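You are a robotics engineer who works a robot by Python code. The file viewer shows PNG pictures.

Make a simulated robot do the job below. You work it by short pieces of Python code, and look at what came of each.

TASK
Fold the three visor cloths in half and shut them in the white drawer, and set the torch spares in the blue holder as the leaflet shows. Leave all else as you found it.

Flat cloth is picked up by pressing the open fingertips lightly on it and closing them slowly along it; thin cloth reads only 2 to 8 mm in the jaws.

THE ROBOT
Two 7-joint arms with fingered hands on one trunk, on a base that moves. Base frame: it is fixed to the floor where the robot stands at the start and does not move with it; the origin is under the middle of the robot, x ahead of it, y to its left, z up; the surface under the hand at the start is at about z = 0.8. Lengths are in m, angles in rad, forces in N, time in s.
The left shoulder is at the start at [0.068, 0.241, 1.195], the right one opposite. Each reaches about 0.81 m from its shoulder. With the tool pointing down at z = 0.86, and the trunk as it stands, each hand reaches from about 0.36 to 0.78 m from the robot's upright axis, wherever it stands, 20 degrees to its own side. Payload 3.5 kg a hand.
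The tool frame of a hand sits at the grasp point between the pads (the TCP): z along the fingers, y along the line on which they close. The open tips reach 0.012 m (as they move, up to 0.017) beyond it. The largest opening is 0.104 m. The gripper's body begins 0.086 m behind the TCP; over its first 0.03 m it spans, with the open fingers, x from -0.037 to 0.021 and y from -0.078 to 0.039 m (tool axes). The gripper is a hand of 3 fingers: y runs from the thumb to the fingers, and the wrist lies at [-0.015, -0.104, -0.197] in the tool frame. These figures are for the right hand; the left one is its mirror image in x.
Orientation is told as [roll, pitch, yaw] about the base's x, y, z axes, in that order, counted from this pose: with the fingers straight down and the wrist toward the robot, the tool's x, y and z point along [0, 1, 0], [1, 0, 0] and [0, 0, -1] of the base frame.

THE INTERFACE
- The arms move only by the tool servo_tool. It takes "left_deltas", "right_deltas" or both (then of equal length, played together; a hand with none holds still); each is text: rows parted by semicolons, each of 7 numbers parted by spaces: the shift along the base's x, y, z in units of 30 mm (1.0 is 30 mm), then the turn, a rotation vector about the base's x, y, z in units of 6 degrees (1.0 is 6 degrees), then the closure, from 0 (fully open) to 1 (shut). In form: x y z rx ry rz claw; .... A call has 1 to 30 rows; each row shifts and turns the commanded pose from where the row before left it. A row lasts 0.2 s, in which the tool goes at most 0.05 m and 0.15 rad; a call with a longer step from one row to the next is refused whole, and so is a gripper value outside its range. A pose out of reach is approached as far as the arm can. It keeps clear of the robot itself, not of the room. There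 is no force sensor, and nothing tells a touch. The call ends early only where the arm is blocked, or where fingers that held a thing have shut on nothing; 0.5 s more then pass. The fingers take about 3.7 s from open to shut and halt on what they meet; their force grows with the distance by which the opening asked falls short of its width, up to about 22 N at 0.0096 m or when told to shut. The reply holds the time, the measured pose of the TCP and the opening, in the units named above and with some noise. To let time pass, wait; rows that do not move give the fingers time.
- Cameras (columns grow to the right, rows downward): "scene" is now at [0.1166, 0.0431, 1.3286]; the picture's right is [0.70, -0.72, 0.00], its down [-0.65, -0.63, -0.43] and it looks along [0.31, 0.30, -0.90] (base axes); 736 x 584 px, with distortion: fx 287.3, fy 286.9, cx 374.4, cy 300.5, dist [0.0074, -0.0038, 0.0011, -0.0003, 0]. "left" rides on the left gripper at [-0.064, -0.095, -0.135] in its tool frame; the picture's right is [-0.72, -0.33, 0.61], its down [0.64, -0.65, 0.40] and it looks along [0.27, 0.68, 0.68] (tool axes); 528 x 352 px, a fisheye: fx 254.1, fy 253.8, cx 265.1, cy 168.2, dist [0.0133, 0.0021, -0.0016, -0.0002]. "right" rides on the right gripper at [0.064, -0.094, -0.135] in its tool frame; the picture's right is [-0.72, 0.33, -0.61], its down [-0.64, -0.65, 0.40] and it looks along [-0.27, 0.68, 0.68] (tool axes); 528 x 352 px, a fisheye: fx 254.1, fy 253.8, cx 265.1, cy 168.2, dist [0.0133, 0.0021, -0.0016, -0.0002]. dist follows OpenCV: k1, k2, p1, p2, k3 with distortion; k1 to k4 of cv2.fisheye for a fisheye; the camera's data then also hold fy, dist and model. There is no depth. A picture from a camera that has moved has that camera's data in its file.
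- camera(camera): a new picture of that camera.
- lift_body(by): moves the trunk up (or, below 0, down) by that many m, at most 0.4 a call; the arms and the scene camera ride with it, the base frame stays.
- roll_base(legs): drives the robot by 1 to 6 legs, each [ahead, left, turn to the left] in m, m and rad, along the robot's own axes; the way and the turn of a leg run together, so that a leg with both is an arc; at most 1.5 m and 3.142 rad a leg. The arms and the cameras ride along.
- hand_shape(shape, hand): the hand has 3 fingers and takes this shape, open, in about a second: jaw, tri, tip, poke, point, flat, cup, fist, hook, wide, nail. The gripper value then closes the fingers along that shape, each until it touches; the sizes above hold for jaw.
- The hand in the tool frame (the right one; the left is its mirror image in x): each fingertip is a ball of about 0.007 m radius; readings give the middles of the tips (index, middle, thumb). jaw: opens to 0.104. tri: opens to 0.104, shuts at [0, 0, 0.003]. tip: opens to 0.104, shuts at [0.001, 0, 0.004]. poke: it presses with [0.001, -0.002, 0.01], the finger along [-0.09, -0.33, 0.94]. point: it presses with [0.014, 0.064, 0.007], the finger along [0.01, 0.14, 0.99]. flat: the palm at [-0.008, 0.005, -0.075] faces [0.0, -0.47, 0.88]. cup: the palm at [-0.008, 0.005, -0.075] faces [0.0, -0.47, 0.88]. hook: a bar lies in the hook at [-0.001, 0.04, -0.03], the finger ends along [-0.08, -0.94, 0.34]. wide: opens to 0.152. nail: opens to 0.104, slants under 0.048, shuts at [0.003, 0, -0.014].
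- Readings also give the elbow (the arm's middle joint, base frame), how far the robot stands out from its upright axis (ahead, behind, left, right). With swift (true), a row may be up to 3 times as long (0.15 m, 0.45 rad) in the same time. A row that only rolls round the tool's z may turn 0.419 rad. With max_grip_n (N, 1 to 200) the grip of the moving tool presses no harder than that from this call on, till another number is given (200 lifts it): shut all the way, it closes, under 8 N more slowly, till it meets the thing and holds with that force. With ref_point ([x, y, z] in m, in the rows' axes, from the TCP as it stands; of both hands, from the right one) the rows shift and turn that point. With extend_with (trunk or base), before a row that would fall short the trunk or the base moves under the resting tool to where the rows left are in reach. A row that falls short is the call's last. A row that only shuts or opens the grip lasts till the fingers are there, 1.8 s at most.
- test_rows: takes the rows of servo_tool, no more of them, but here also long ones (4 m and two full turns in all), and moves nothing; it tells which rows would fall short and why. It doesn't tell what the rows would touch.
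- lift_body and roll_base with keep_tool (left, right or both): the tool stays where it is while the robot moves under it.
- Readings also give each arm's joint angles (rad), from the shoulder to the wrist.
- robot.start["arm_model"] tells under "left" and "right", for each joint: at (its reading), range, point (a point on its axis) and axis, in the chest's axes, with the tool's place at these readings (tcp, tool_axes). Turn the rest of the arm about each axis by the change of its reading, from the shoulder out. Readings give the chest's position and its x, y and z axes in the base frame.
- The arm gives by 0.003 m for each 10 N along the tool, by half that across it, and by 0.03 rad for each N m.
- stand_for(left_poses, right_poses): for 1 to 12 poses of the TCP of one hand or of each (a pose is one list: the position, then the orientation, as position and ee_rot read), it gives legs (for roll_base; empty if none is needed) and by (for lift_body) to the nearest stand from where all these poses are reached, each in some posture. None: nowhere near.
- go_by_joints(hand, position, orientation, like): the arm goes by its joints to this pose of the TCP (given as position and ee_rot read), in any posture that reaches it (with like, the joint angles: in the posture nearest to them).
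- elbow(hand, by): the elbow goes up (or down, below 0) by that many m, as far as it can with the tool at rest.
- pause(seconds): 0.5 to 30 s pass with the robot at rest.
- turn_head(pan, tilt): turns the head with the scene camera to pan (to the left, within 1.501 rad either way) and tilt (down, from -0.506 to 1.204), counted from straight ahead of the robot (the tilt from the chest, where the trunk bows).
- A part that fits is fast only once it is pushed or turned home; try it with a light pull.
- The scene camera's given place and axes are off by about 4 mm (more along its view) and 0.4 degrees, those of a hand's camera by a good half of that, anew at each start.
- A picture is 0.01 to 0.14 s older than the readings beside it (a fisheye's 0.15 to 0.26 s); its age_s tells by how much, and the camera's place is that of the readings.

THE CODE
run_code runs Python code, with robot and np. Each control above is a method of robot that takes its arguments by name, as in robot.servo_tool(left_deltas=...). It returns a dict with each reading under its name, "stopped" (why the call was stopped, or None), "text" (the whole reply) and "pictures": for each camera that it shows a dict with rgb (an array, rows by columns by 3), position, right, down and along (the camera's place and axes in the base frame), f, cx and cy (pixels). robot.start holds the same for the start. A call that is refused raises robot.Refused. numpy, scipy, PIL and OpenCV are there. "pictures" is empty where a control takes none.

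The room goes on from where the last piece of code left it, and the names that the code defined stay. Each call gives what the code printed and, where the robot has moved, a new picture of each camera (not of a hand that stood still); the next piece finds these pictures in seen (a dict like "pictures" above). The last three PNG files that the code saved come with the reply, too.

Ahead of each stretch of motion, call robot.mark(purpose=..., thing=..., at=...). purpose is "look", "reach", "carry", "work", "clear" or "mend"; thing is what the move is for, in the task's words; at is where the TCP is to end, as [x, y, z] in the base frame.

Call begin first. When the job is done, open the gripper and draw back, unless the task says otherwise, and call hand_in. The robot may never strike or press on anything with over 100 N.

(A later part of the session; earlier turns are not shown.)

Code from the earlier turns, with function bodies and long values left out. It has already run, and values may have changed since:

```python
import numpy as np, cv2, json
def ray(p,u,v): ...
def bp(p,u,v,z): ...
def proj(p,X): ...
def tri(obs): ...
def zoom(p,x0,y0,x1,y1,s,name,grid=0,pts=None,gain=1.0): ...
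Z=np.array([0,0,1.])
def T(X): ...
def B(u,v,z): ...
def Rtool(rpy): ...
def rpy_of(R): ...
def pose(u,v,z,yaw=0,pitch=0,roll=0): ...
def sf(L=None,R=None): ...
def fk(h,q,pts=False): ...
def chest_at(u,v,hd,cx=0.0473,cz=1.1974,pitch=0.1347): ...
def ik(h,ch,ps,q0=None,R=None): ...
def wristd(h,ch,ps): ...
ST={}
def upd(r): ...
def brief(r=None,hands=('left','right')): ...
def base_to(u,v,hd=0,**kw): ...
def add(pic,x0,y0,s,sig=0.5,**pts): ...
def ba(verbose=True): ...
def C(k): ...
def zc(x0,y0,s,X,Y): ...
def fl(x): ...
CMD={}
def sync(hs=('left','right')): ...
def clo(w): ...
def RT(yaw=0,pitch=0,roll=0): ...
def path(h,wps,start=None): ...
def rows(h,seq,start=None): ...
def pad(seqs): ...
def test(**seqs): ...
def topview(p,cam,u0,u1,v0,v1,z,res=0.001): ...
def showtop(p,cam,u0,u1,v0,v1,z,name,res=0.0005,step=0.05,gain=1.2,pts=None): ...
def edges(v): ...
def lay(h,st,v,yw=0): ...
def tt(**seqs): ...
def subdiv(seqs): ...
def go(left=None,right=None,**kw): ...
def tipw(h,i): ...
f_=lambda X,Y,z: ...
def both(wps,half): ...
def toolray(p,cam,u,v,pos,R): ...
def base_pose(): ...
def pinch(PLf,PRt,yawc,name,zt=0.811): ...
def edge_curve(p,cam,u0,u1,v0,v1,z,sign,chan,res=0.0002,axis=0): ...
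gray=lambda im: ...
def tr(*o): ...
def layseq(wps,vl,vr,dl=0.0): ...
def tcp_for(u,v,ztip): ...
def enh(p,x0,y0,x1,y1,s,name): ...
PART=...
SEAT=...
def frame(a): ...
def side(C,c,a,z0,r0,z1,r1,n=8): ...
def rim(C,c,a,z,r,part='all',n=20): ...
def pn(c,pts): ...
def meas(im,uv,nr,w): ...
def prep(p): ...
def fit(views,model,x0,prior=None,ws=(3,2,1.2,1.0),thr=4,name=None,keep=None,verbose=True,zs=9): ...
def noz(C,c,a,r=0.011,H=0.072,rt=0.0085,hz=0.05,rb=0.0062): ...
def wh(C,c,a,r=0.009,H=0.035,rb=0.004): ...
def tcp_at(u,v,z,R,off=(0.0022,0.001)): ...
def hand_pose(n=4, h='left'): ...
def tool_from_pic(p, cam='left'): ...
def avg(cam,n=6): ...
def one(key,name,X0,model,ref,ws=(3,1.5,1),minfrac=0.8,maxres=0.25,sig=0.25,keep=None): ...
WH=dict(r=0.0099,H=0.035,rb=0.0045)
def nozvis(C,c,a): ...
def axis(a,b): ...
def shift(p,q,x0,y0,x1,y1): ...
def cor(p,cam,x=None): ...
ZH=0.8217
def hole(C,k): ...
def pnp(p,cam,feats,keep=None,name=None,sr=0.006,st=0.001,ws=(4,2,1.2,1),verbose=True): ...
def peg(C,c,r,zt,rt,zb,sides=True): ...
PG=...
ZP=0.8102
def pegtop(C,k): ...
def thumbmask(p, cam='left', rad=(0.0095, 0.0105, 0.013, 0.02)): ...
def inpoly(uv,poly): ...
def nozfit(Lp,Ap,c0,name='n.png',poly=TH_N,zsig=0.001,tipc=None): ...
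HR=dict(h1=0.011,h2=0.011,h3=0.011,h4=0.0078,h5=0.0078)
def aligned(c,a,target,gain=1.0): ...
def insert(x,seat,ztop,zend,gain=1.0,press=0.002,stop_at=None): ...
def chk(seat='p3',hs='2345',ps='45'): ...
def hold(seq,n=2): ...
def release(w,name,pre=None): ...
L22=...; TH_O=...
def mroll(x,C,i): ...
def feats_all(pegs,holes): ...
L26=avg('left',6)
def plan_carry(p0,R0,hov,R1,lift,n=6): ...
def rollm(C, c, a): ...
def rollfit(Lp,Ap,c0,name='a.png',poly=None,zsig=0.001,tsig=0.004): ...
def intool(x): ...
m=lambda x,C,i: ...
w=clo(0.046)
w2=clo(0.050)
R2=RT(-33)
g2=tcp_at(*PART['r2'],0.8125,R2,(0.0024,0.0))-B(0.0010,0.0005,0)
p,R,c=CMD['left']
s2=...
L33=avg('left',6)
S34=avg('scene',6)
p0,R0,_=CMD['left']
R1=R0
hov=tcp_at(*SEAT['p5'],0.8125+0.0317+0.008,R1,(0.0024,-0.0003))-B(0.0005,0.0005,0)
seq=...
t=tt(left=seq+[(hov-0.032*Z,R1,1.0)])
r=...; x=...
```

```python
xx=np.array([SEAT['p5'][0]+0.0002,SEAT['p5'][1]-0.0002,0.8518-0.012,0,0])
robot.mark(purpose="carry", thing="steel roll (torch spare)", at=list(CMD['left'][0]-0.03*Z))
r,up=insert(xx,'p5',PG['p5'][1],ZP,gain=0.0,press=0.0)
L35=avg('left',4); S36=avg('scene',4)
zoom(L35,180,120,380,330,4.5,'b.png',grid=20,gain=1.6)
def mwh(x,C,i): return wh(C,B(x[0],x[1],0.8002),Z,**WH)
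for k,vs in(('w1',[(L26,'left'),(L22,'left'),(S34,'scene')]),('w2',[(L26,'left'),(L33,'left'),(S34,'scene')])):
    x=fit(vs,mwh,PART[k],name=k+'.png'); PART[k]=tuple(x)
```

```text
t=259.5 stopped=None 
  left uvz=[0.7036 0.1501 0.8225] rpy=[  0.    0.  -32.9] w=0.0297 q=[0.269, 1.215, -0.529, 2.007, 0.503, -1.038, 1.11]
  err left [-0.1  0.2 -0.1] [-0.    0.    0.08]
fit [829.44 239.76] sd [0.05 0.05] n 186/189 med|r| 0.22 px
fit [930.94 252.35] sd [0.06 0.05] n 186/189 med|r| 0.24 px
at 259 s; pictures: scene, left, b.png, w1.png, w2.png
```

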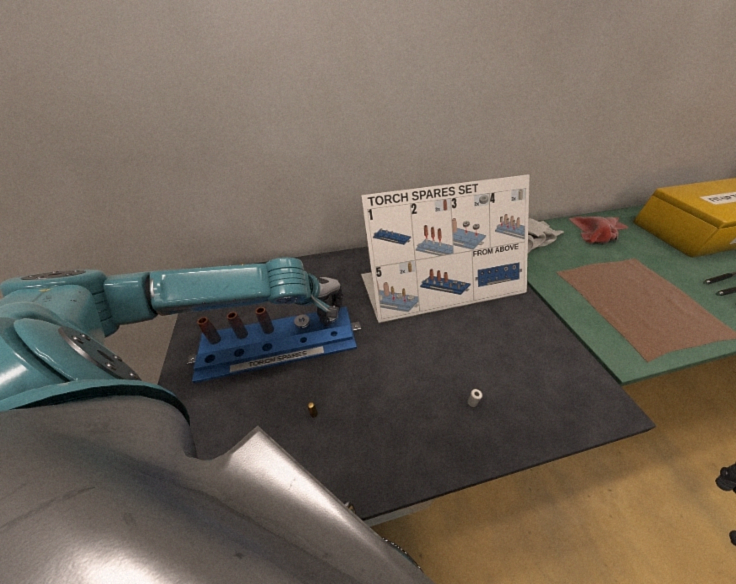

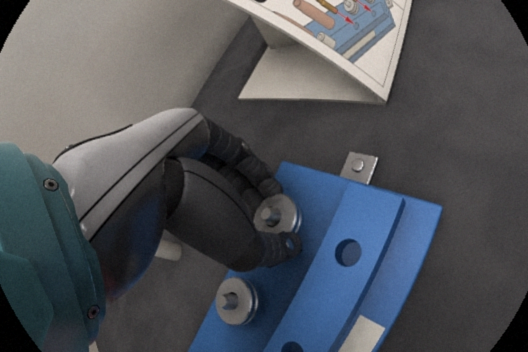

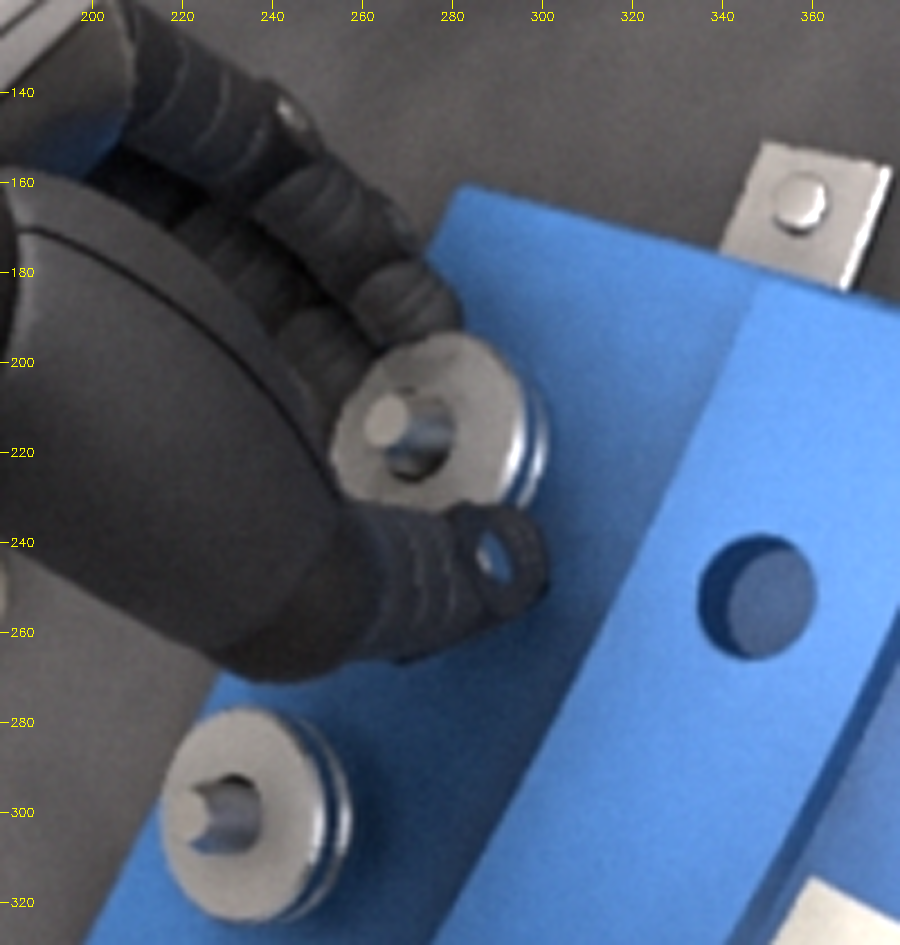

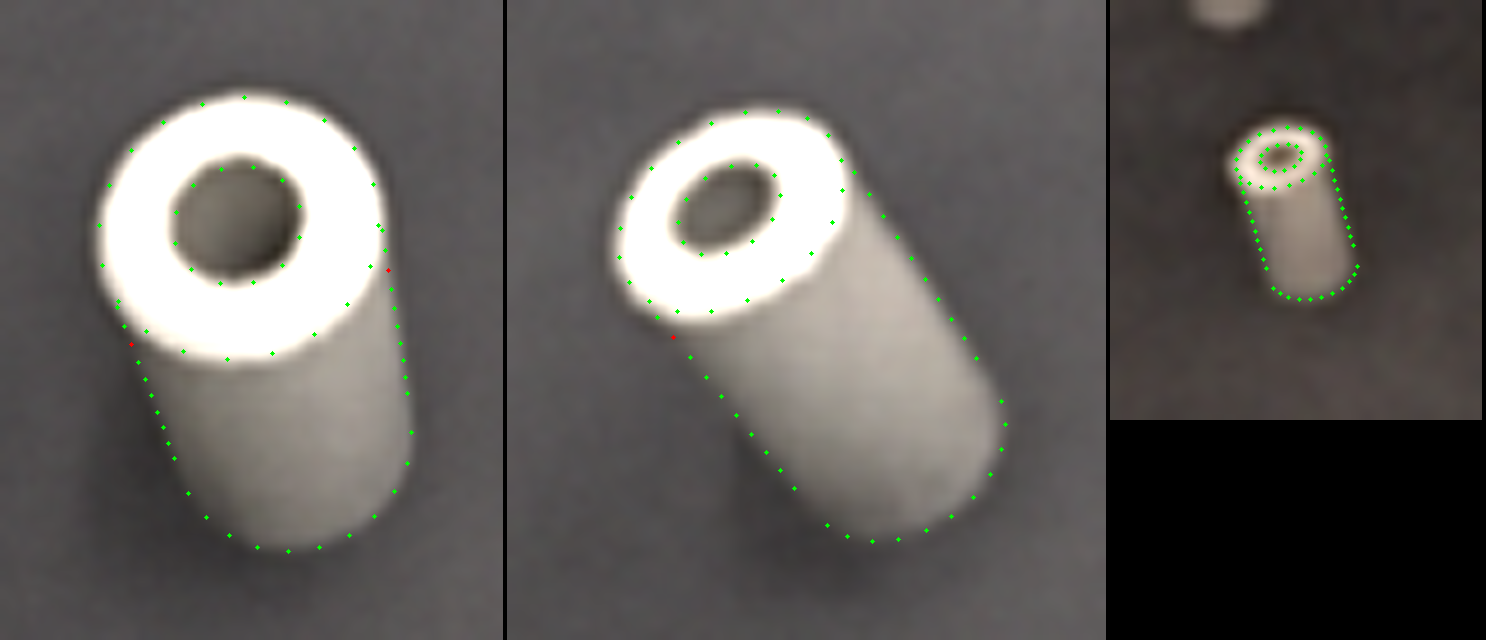

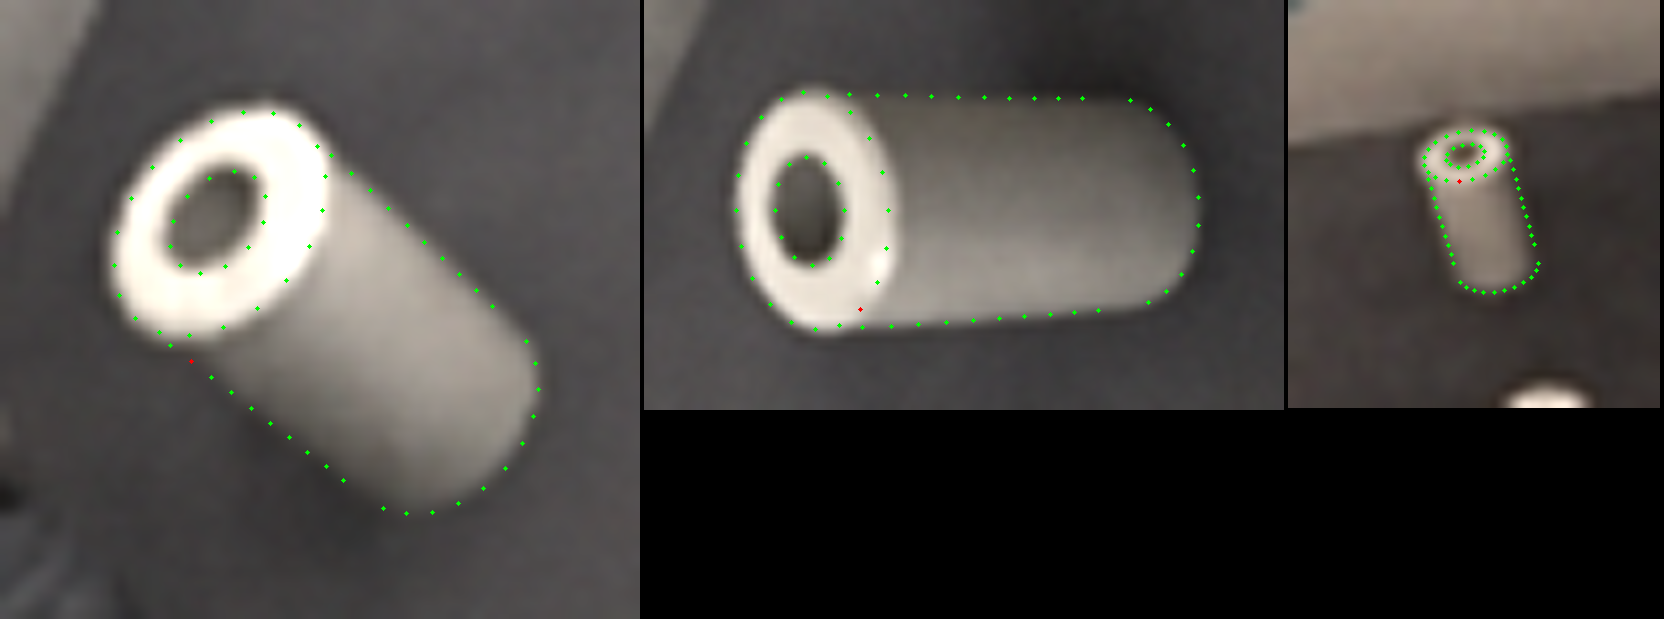

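```python
p,R,c=CMD['left']
w=clo(0.046); w2=clo(0.038)
R2=RT(-45); g2=tcp_at(*PART['w1'],0.828,R2,(0.0024,-0.001))-B(0.0002,0.0003,0)
s2=path('left',[(3,p+0.03*Z,None,w),(2,p+0.046*Z+(g2-p)*[0.2,0.2,0],None,w),(4,g2+0.036*Z+(p-g2)*[0.06,0.06,0],R2,w2),(2,g2+0.018*Z,None,w2),(3,g2,None,w2)],start=(p,R,w))
print(np.array([T(q[0]) for q in s2])); print(tt(left=s2))
for k in('h1','h2','h3'):
  for yaw in(-45,-55,-65):
    q=B(*SEAT[k],0.92); sq=path('left',[(2,g2+0.09*Z,R2,1),(6,q,RT(yaw),1),(3,B(*SEAT[k],0.836),None,1)],start=(g2,R2,1))
    print(k,yaw,tt(left=s2+sq))
```

```text
[[0.7037 0.1499 0.8311]
 [0.7037 0.1499 0.8422]
 [0.7037 0.1499 0.8526]
 [0.7123 0.1559 0.8628]
 [0.7287 0.1673 0.8686]
 [0.7507 0.1828 0.8683]
 [0.7796 0.203  0.8674]
 [0.806  0.2215 0.866 ]
 [0.8208 0.2318 0.864 ]
 [0.826  0.2355 0.8563]
 [0.8283 0.2371 0.846 ]
 [0.8283 0.2371 0.8388]
 [0.8283 0.2371 0.8324]
 [0.8283 0.2371 0.828 ]]
every row is in reach
h1 -45 every row is in reach
h1 -55 every row is in reach
h1 -65 every row is in reach
h2 -45 every row is in reach
h2 -55 every row is in reach
h2 -65 every row is in reach
h3 -45 every row is in reach
h3 -55 every row is in reach
h3 -65 every row is in reach
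at 259 s; pictures: scene
```

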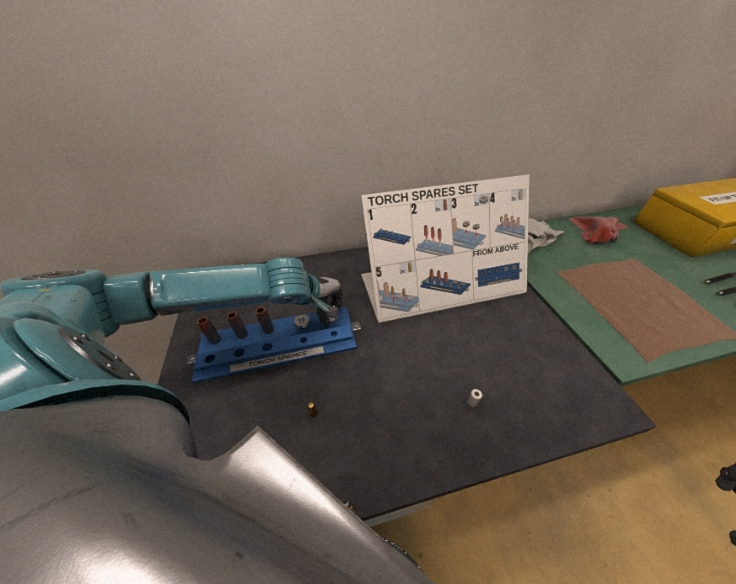

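```python
def letgo_reach(w,wps,thing_from,thing_to,holdn=1):
    p,R,c=CMD['left']
    robot.mark(purpose="clear", thing=thing_from, at=list(p+0.04*Z))
    r=go(left=[(p,R,w)],quiet=True); print('opened',r['left_width'],r['stopped'])
    robot.mark(purpose="reach", thing=thing_to, at=list(wps[-1][1]))
    r=go(left=hold(path('left',wps),holdn))
    if r['stopped'] and 'held thing left' in r['stopped']:
        r=go(left=hold(path('left',[(2,)+tuple(wps[0][1:])]+wps[1:]),holdn))
    return r
wps=[(3,p+0.03*Z,None,w),(2,p+0.046*Z+(g2-p)*[0.2,0.2,0],None,w),(4,g2+0.036*Z+(p-g2)*[0.06,0.06,0],R2,w2),(2,g2+0.018*Z,None,w2),(3,g2,None,w2)]
r=letgo_reach(w,wps,"steel roll (torch spare)","white sleeve (torch spare)")
L36=avg('left',6); S37=avg('scene',6)
x=fit([(L36,'left')],mwh,PART['w1'],name='a.png',keep=lambda i,uv:~inpoly(uv,TH_O)); intool([*x,0.8002])
zoom(L36,180,120,380,330,4.5,'b.png',grid=20,gain=1.6)
zoom(S37,260,250,360,350,7,'c.png',grid=10,gain=1.5)
```

```text
opened 0.0444 None
t=263.7 stopped=None 
  left uvz=[0.8284 0.2372 0.828 ] rpy=[ -0.1  -0.1 -45. ] w=0.0370 q=[0.258, 1.393, -0.496, 1.496, 1.292, -0.552, 0.183]
  err left [0.2 0.2 0. ] [-0.16  0.04 -0.01]
fit [828.79 239.93] sd [0.11 0.06] n 55/63 med|r| 0.28 px
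in tool [ 2.2 -1.7 27.8]
at 264 s; pictures: scene, left, a.png, b.png, c.png
```

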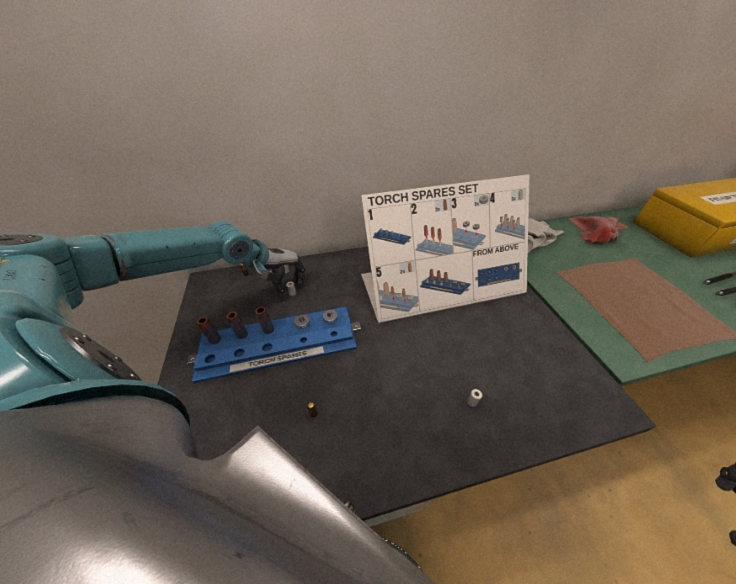

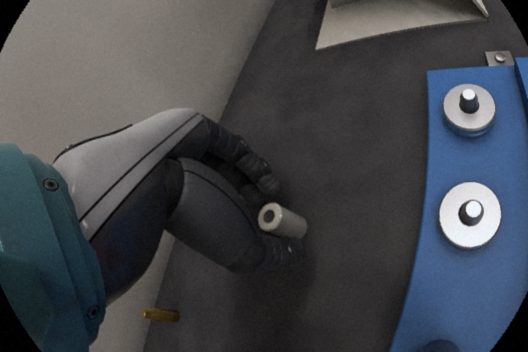

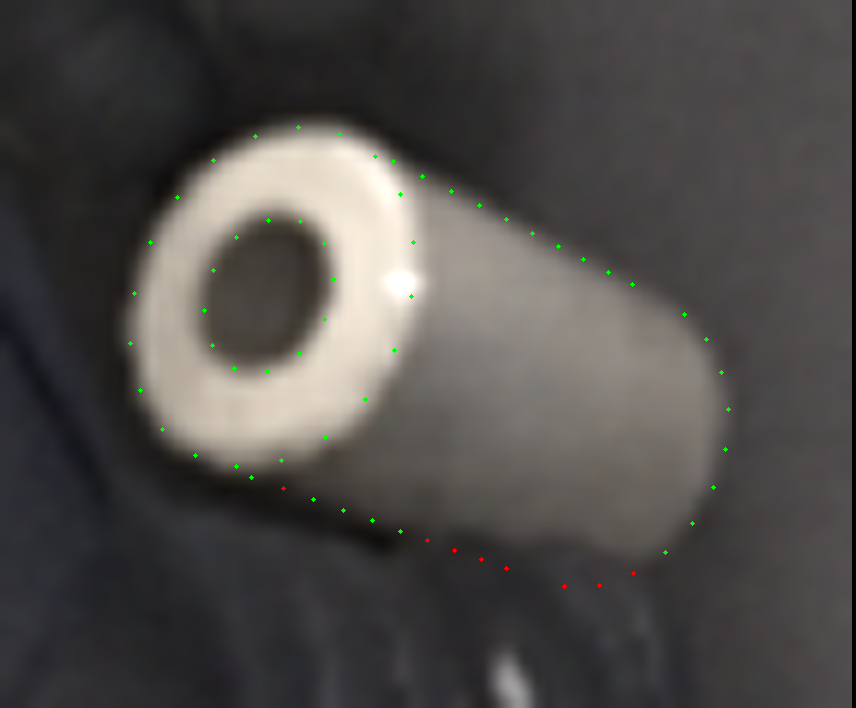

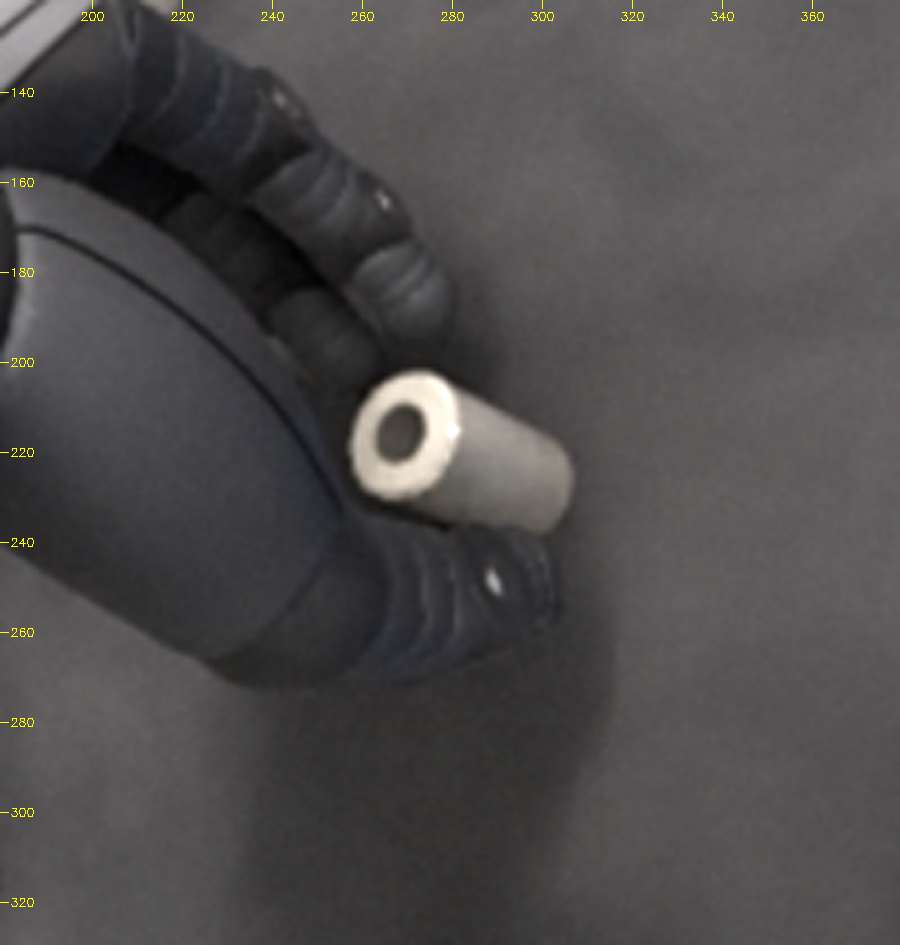

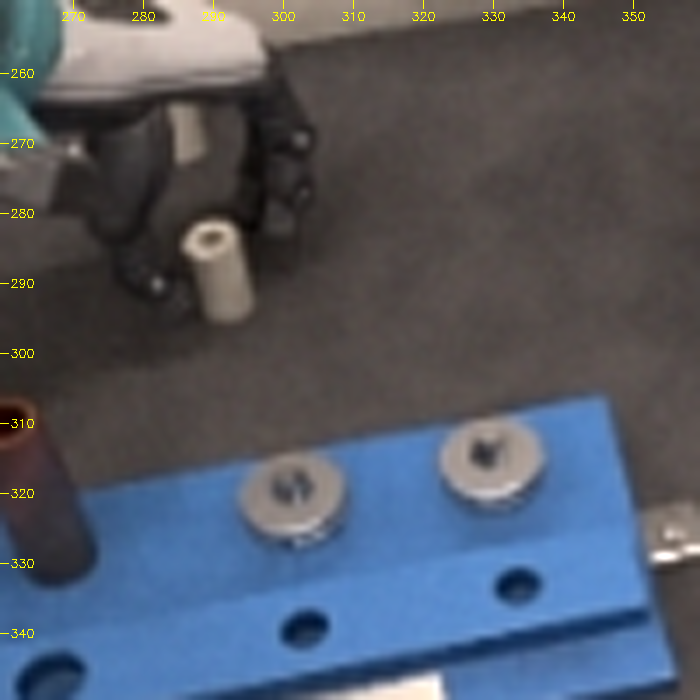

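```python
def whm(C,c,a,r,H,rb,ch):
    return side(C,c,a,0.002,r,H-0.002,r,14)+rim(C,c,a,ch,r,'near',24)+rim(C,c,a,H-ch*0.5,r-ch*0.2,'far',24)+rim(C,c,a,H,rb,'all',20)
xs=fit([(L36,'left'),(L26,'left'),(L22,'left')],lambda x,C,i:whm(C,B(x[2*i],x[2*i+1],0.8002),Z,*x[6:10]),[*PART['w1']]*3+[0.01,0.035,0.0045,0.0006],keep=lambda i,uv:~inpoly(uv,TH_O) if i==0 else np.ones(len(uv),bool),name='c.png')
WP=xs[6:10]
p0,R0,_=CMD['left']
r=go(left=[(p0,R0,1.0)],max_grip_n=12); print(r['left_fingertips'])
L37=avg('left',6); S38=avg('scene',6)
zoom(L37,230,180,330,270,10,'b.png',grid=10,gain=1.6)
```

```text
fit [8.2853e+02 2.3994e+02 8.2937e+02 2.3976e+02 8.2940e+02 2.3993e+02
 9.7700e+00 3.5730e+01 4.6700e+00 7.3000e-01] sd [0.13 0.05 0.05 0.08 0.12 0.11 0.03 0.18 0.03 0.14] n 211/222 med|r| 0.12 px
t=265.6 stopped=None 
  left uvz=[0.8282 0.2374 0.828 ] rpy=[ -0.1  -0.1 -44.9] w=0.0133 q=[0.257, 1.393, -0.496, 1.497, 1.292, -0.552, 0.185]
  err left [-0.1  0.3  0. ] [-0.16  0.04  0.1 ]
[[-0.0058, 0.0105, 0.0042], [0.0104, 0.012, 0.0041], [0.0001, -0.0153, 0.0031]]
at 266 s; pictures: scene, left, c.png, b.png
```

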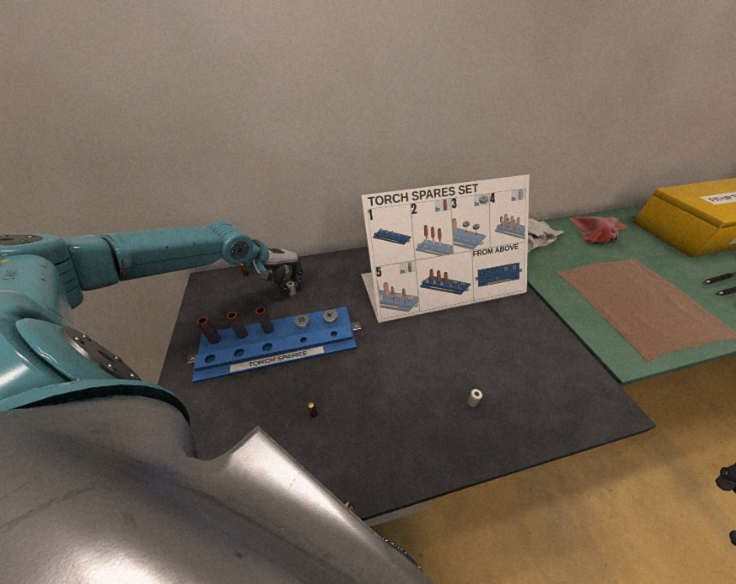

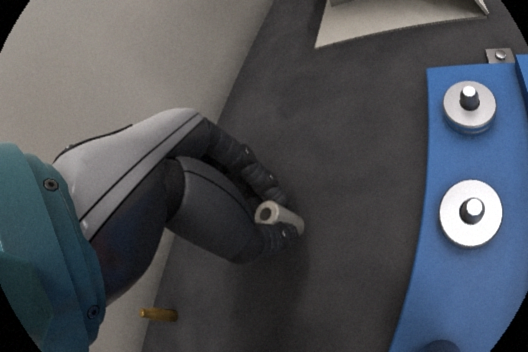

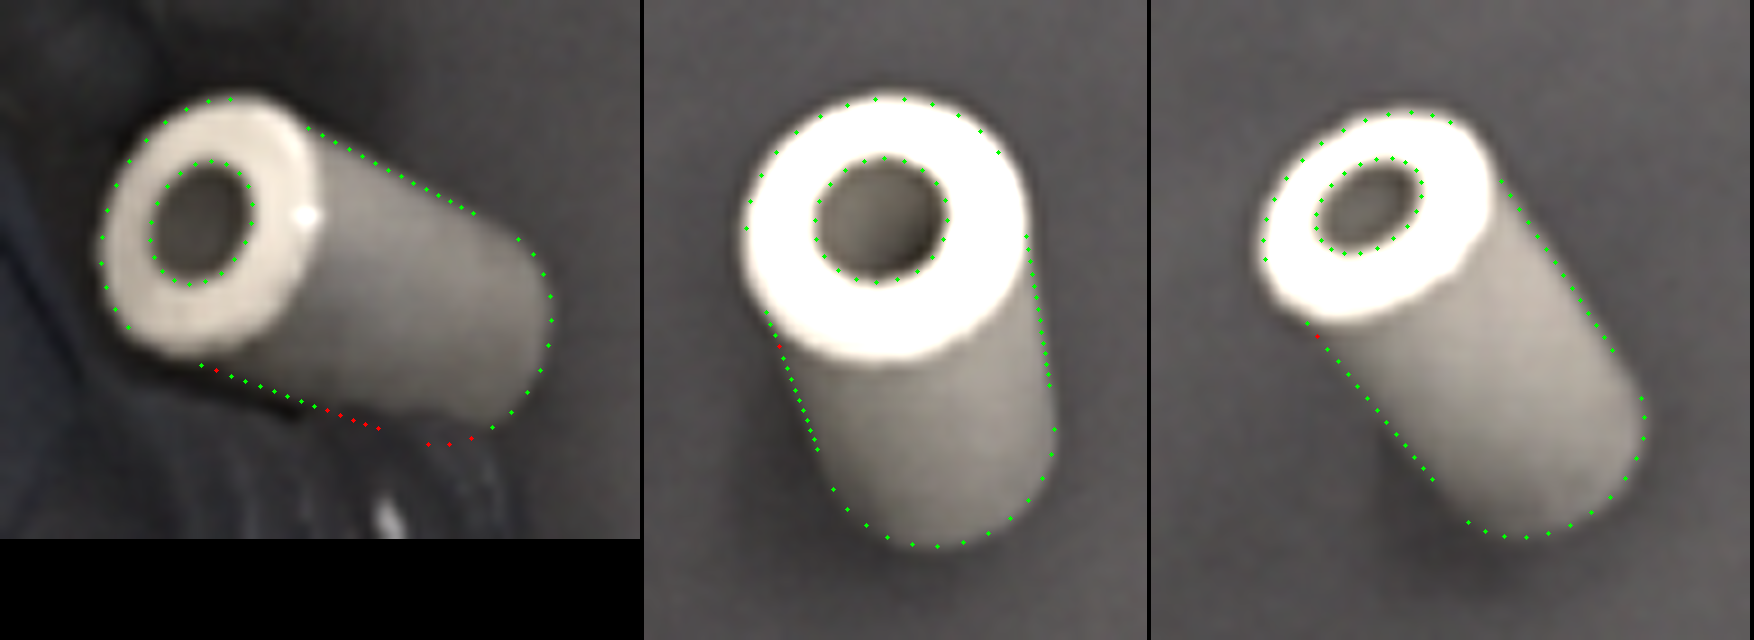

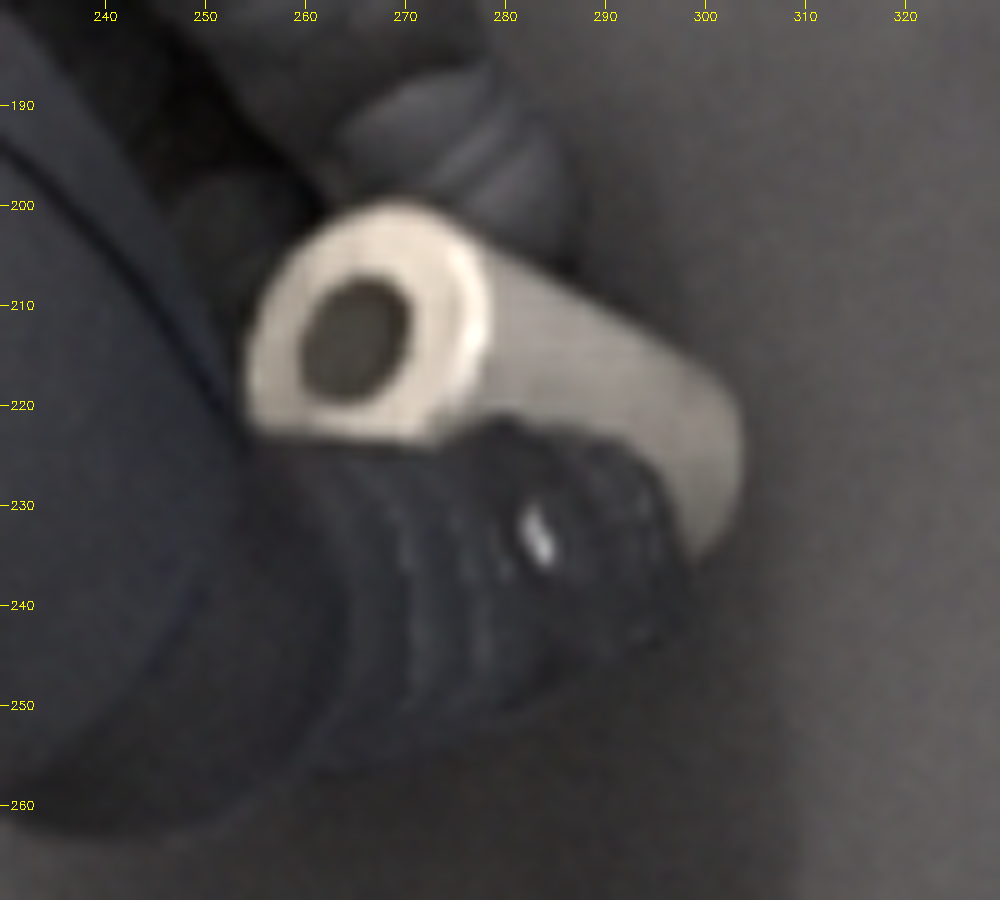

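```python
TH_W=np.array([(225,185),(253,220),(272,221.5),(279,219),(290,220),(296,224),(300,233),(303,245),(290,280),(200,280),(200,185)],float)
def whfit(Lp,Ap,c0,name='a.png',poly=TH_W,zsig=0.0003,tsig=0.005):
    def m(x,C,i):
        c=B(*x[:3]); a=axis(x[3]*10,x[4]*10); return whm(C,c,a,*WP)
    views=[(Lp,'left')]+([(Ap,'scene')] if Ap is not None else [])
    x=fit(views,m,[*c0,0,0],prior=lambda x:[(x[2]-c0[2])/zsig,x[3]/tsig,x[4]/tsig],keep=lambda i,uv:~inpoly(uv,poly) if i==0 else np.ones(len(uv),bool),name=name)
    print('tilt deg (toward u, v)',np.degrees(x[3:]*10).round(2)); return x
x=whfit(L37,None,[0.8302,0.240,0.8002],zsig=0.0001); ow=intool(x)
x2=whfit(L37,S38,[0.8302,0.240,0.8002],zsig=0.002,name='b.png'); intool(x2)
```

```text
fit [831.27 239.56 800.24   1.54  -1.49] sd [0.21 0.15 0.11 0.65 0.52] n 52/74 med|r| 0.15 px
tilt deg (toward u, v) [ 0.88 -0.85]
in tool [ 3.8  0.6 27.8]
fit [830.19 240.04 801.64   0.88  -2.14] sd [0.33 0.15 0.44 0.59 0.44] n 117/148 med|r| 0.18 px
tilt deg (toward u, v) [ 0.5  -1.23]
in tool [ 3.3 -0.5 26.4]
at 266 s; pictures: a.png, b.png
```

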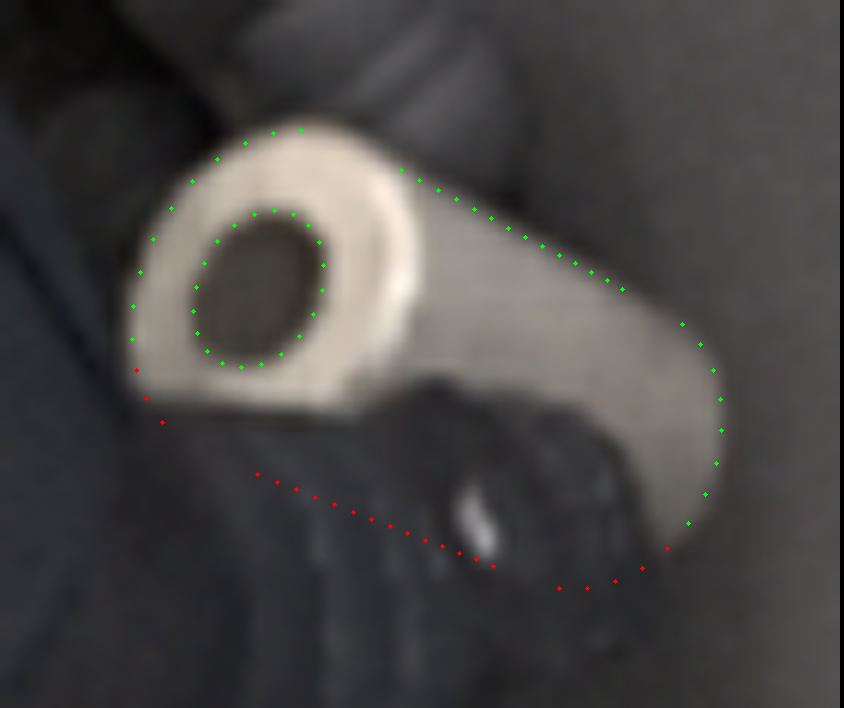

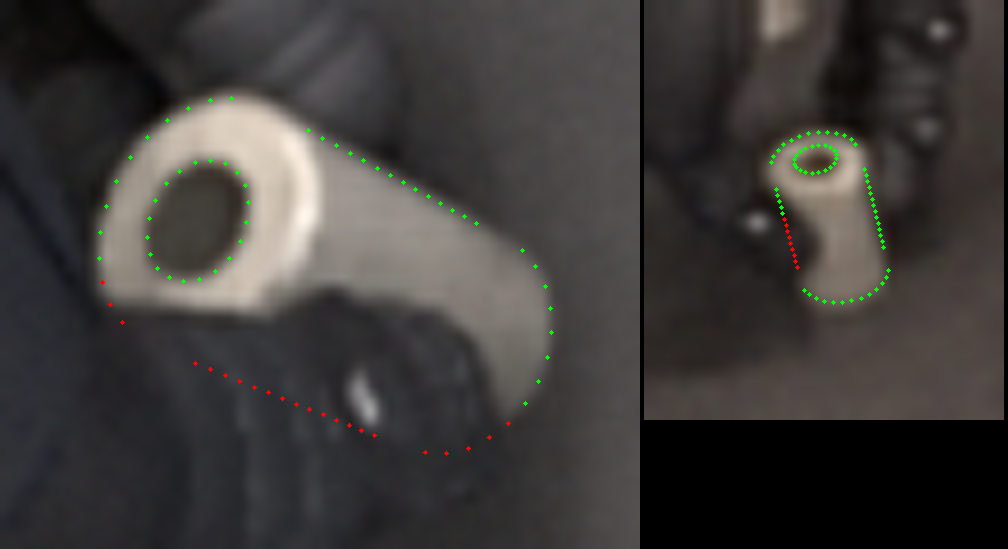

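```python
R1=RT(-55); hov=tcp_at(*SEAT['h2'],ZH+0.0275+0.005,R1,(0.0034,-0.0002))-B(0.0003,0.0003,0)
d=(hov-p0)*[1,1,0]
wps=[(3,p0+0.04*Z+0.03*d,None,1.0),(3,p0+0.088*Z+0.3*d,None,1.0),(3,p0+0.094*Z+0.68*d,RT(-52),1.0),(3,hov+0.045*Z-0.02*d,R1,1.0),(4,hov,None,1.0)]
seq=path('left',wps); print(np.array([T(q[0]) for q in seq])); t=tt(left=seq+[(hov-0.018*Z,R1,1.0)]); print(t)
if 'every' in t:
    robot.mark(purpose="carry", thing="white sleeve (torch spare)", at=list(hov-0.017*Z))
    r=go(left=hold(seq,2))
    L38=avg('left',8); S39=avg('scene',8)
    zoom(L38,0,0,528,352,2.0,'b.png',grid=50,gain=1.3,pts=proj(cor(L38,'left'),np.array([B(*SEAT[k],ZH) for k in HR])))
    zoom(S39,180,280,300,390,8,'c.png',grid=10,gain=1.5)
```

```text
[[0.8271 0.2378 0.8387]
 [0.8254 0.239  0.8529]
 [0.8227 0.2408 0.868 ]
 [0.8127 0.2475 0.8861]
 [0.7938 0.2602 0.9052]
 [0.7731 0.2741 0.916 ]
 [0.751  0.289  0.9191]
 [0.7262 0.3056 0.9212]
 [0.7033 0.3211 0.922 ]
 [0.6803 0.3365 0.9181]
 [0.6587 0.351  0.9091]
 [0.6482 0.3581 0.8992]
 [0.6466 0.3591 0.8882]
 [0.6456 0.3598 0.875 ]
 [0.645  0.3603 0.8627]
 [0.6445 0.3606 0.8542]]
every row is in reach
t=269.5 stopped=None 
  left uvz=[0.645  0.3598 0.8543] rpy=[  0.   -0.2 -54.8] w=0.0120 q=[1.133, 2.086, -1.857, 2.175, 0.979, -0.127, 0.396]
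  err left [ 0.5 -0.7  0.1] [-0.21 -0.09  0.19]
at 270 s; pictures: scene, left, b.png, c.png
```

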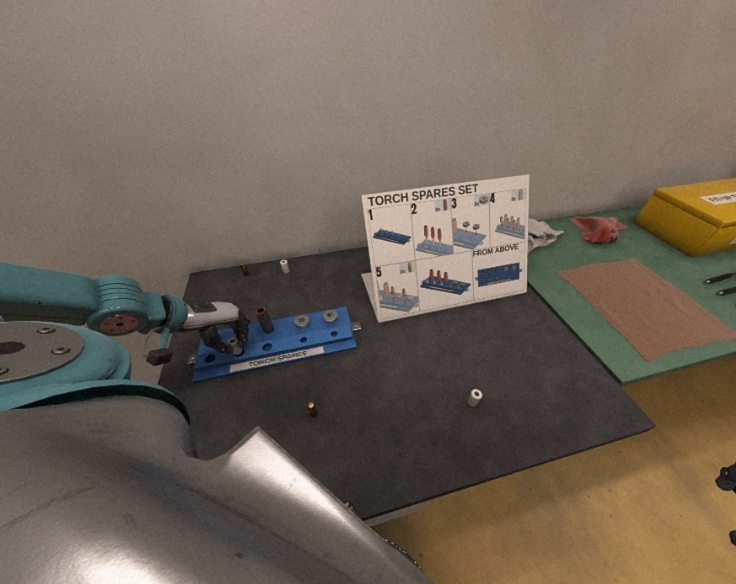

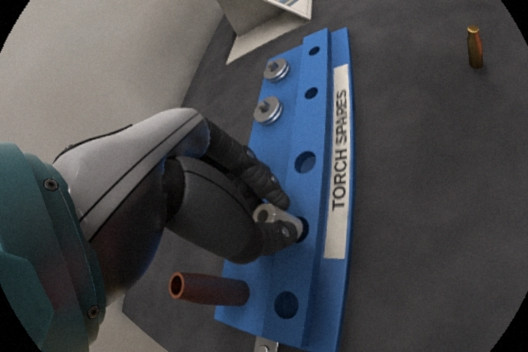

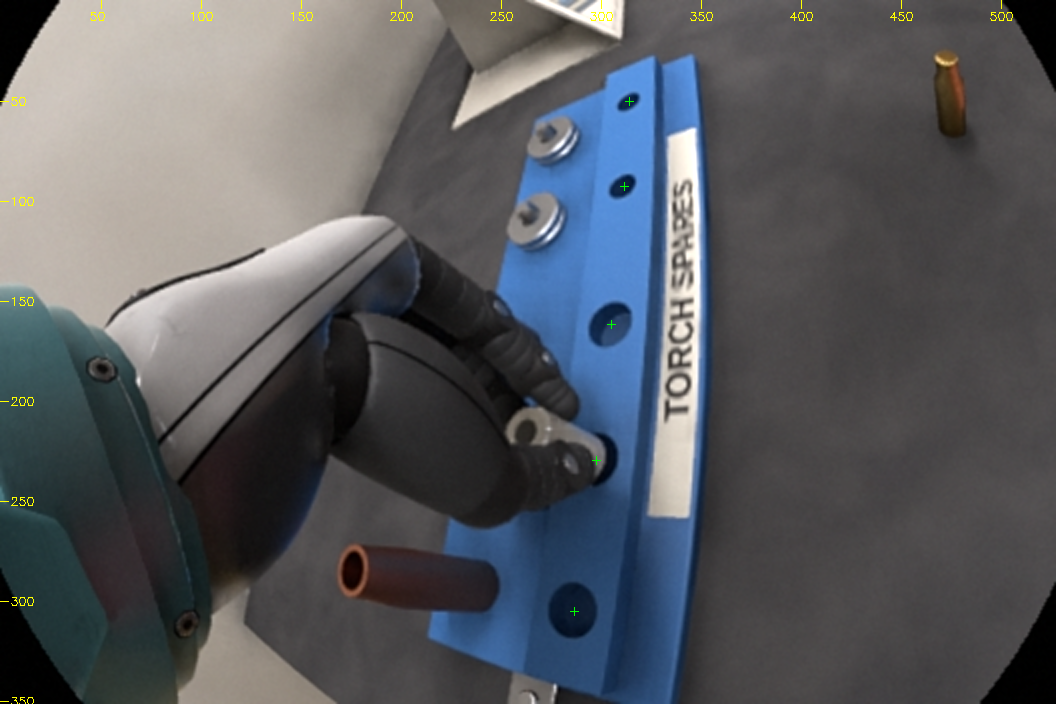

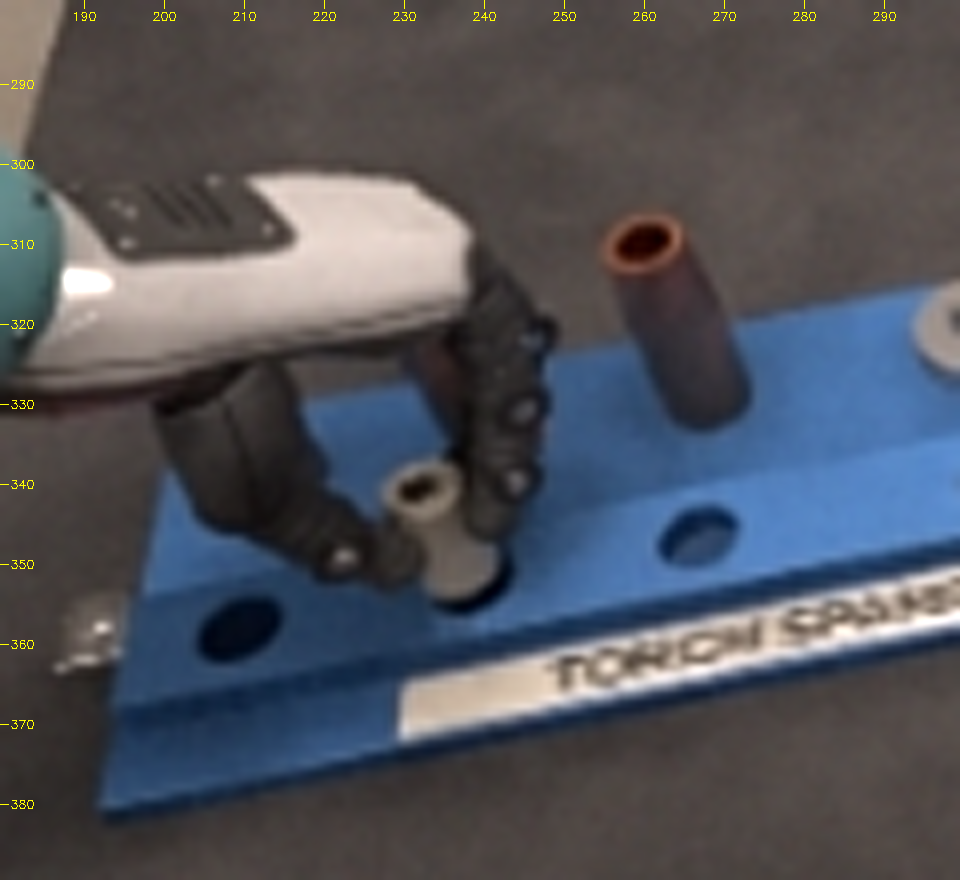

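```python
def holefeats(full,part): return lambda C:sum([hole(C,k) for k in full],[])+sum([rim(C,B(*SEAT[k],ZH),Z,0,HR[k],'near',20) for k in part],[])
pnp(L38,'left',holefeats(['h1','h3','h4','h5'],['h2']),keep=lambda uv:~inpoly(uv,TH_W))
pnp(S39,'scene',holefeats(['h1','h3','h4','h5'],['h2']))
zf=ST['left_position'][2]-0.027
zoom(L38,230,180,330,270,10,'b.png',grid=10,gain=1.6)
x=whfit(L38,S39,[*SEAT['h2'],zf],zsig=0.001,name='a.png'); intool(x); print((x[:2]-SEAT['h2'])*1000)
for dz in(-0.001,0,0.001):
    x1=whfit(L38,None,[*SEAT['h2'],zf+dz],zsig=0.0001,name=None); print((x1[:2]-SEAT['h2'])*1000)
```

```text
pnp left [ 0.05 -0.02  0.02] [ 0.79  0.24 -0.81] n 104/107 med 0.15
pnp scene [ 0.07 -0.01 -0.07] [0.09 0.14 0.05] n 107/107 med 0.15
fit [647.57 364.12 827.87   3.82  -2.46] sd [0.19 0.15 0.23 0.58 0.52] n 109/148 med|r| 0.13 px
tilt deg (toward u, v) [ 2.19 -1.41]
in tool [ 4.6 -2.1 26.4]
[0.10871163 1.11533444]
fit [648.63 363.58 826.33   4.74  -2.53] sd [0.23 0.19 0.11 0.85 0.71] n 45/74 med|r| 0.20 px
tilt deg (toward u, v) [ 2.72 -1.45]
[1.16728009 0.58426038]
fit [648.01 363.88 827.33   3.97  -2.32] sd [0.2  0.17 0.1  0.7  0.63] n 45/74 med|r| 0.14 px
tilt deg (toward u, v) [ 2.27 -1.33]
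[0.55237845 0.88015291]
fit [647.39 364.18 828.32   3.24  -2.15] sd [0.18 0.16 0.1  0.61 0.59] n 45/74 med|r| 0.10 px
tilt deg (toward u, v) [ 1.86 -1.23]
[-0.06944758  1.18411067]
at 270 s; pictures: b.png, a.png
```

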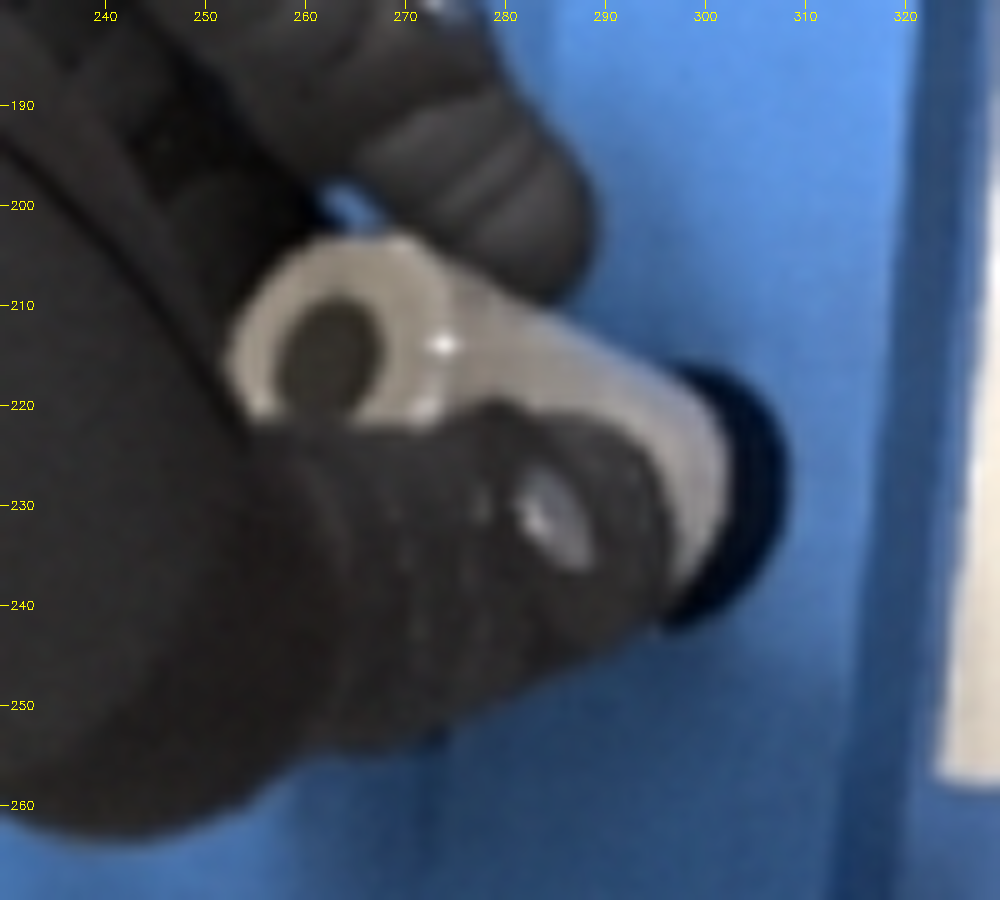

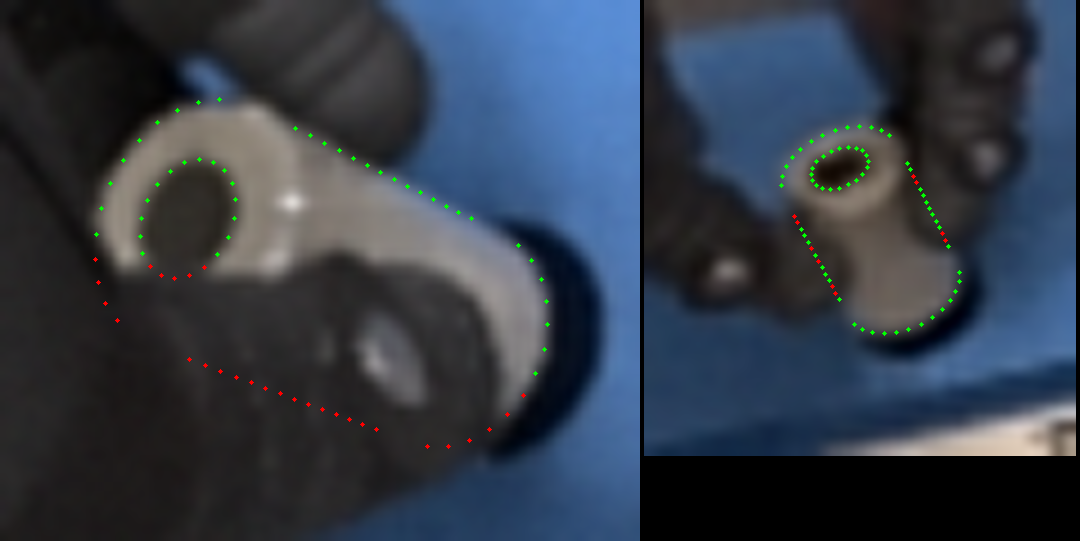

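```python
c=B(*x[:3]); a=axis(x[3]*10,x[4]*10)
p1,R1=aligned(c,a,B(*SEAT['h2'],ZH+0.002),0.85)
r=go(left=hold(path('left',[(2,p1,R1,None)]),2)); print(r['left_fingertips'])
L39=avg('left',8); S40=avg('scene',8)
pnp(L39,'left',holefeats(['h1','h3','h4','h5'],[]),keep=lambda uv:~inpoly(uv,TH_W))
pnp(S40,'scene',holefeats(['h1','h3','h4','h5'],[]))
x=whfit(L39,S40,[*SEAT['h2'],ZH+0.002],zsig=0.001,name='a.png'); intool(x); print((x[:2]-SEAT['h2'])*1000)
zoom(L39,230,180,330,270,10,'b.png',grid=10,gain=1.6)
```

```text
t=270.4 stopped=None 
  left uvz=[0.6435 0.36   0.8504] rpy=[  0.7  -1.9 -54.8] w=0.0120 q=[1.257, 2.107, -1.962, 2.18, 0.904, -0.138, 0.407]
  err left [ 0.  -0.   0.4] [0.09 0.2  0.2 ]
[[-0.0058, 0.0087, 0.0031], [0.0104, 0.012, 0.0041], [-0.0012, -0.0149, 0.0027]]
pnp left [ 0.08 -0.13  0.03] [ 1.06  0.84 -0.36] n 96/96 med 0.14
pnp scene [ 0.06  0.   -0.04] [ 0.1   0.1  -0.02] n 96/96 med 0.15
fit [ 6.4737e+02  3.6389e+02  8.2350e+02  5.2000e-01 -4.0000e-01] sd [0.22 0.15 0.22 0.63 0.54] n 102/148 med|r| 0.15 px
tilt deg (toward u, v) [ 0.3  -0.23]
in tool [ 5.  -1.8 26.9]
[-0.08398866  0.88967431]
at 270 s; pictures: scene, left, a.png, b.png
```

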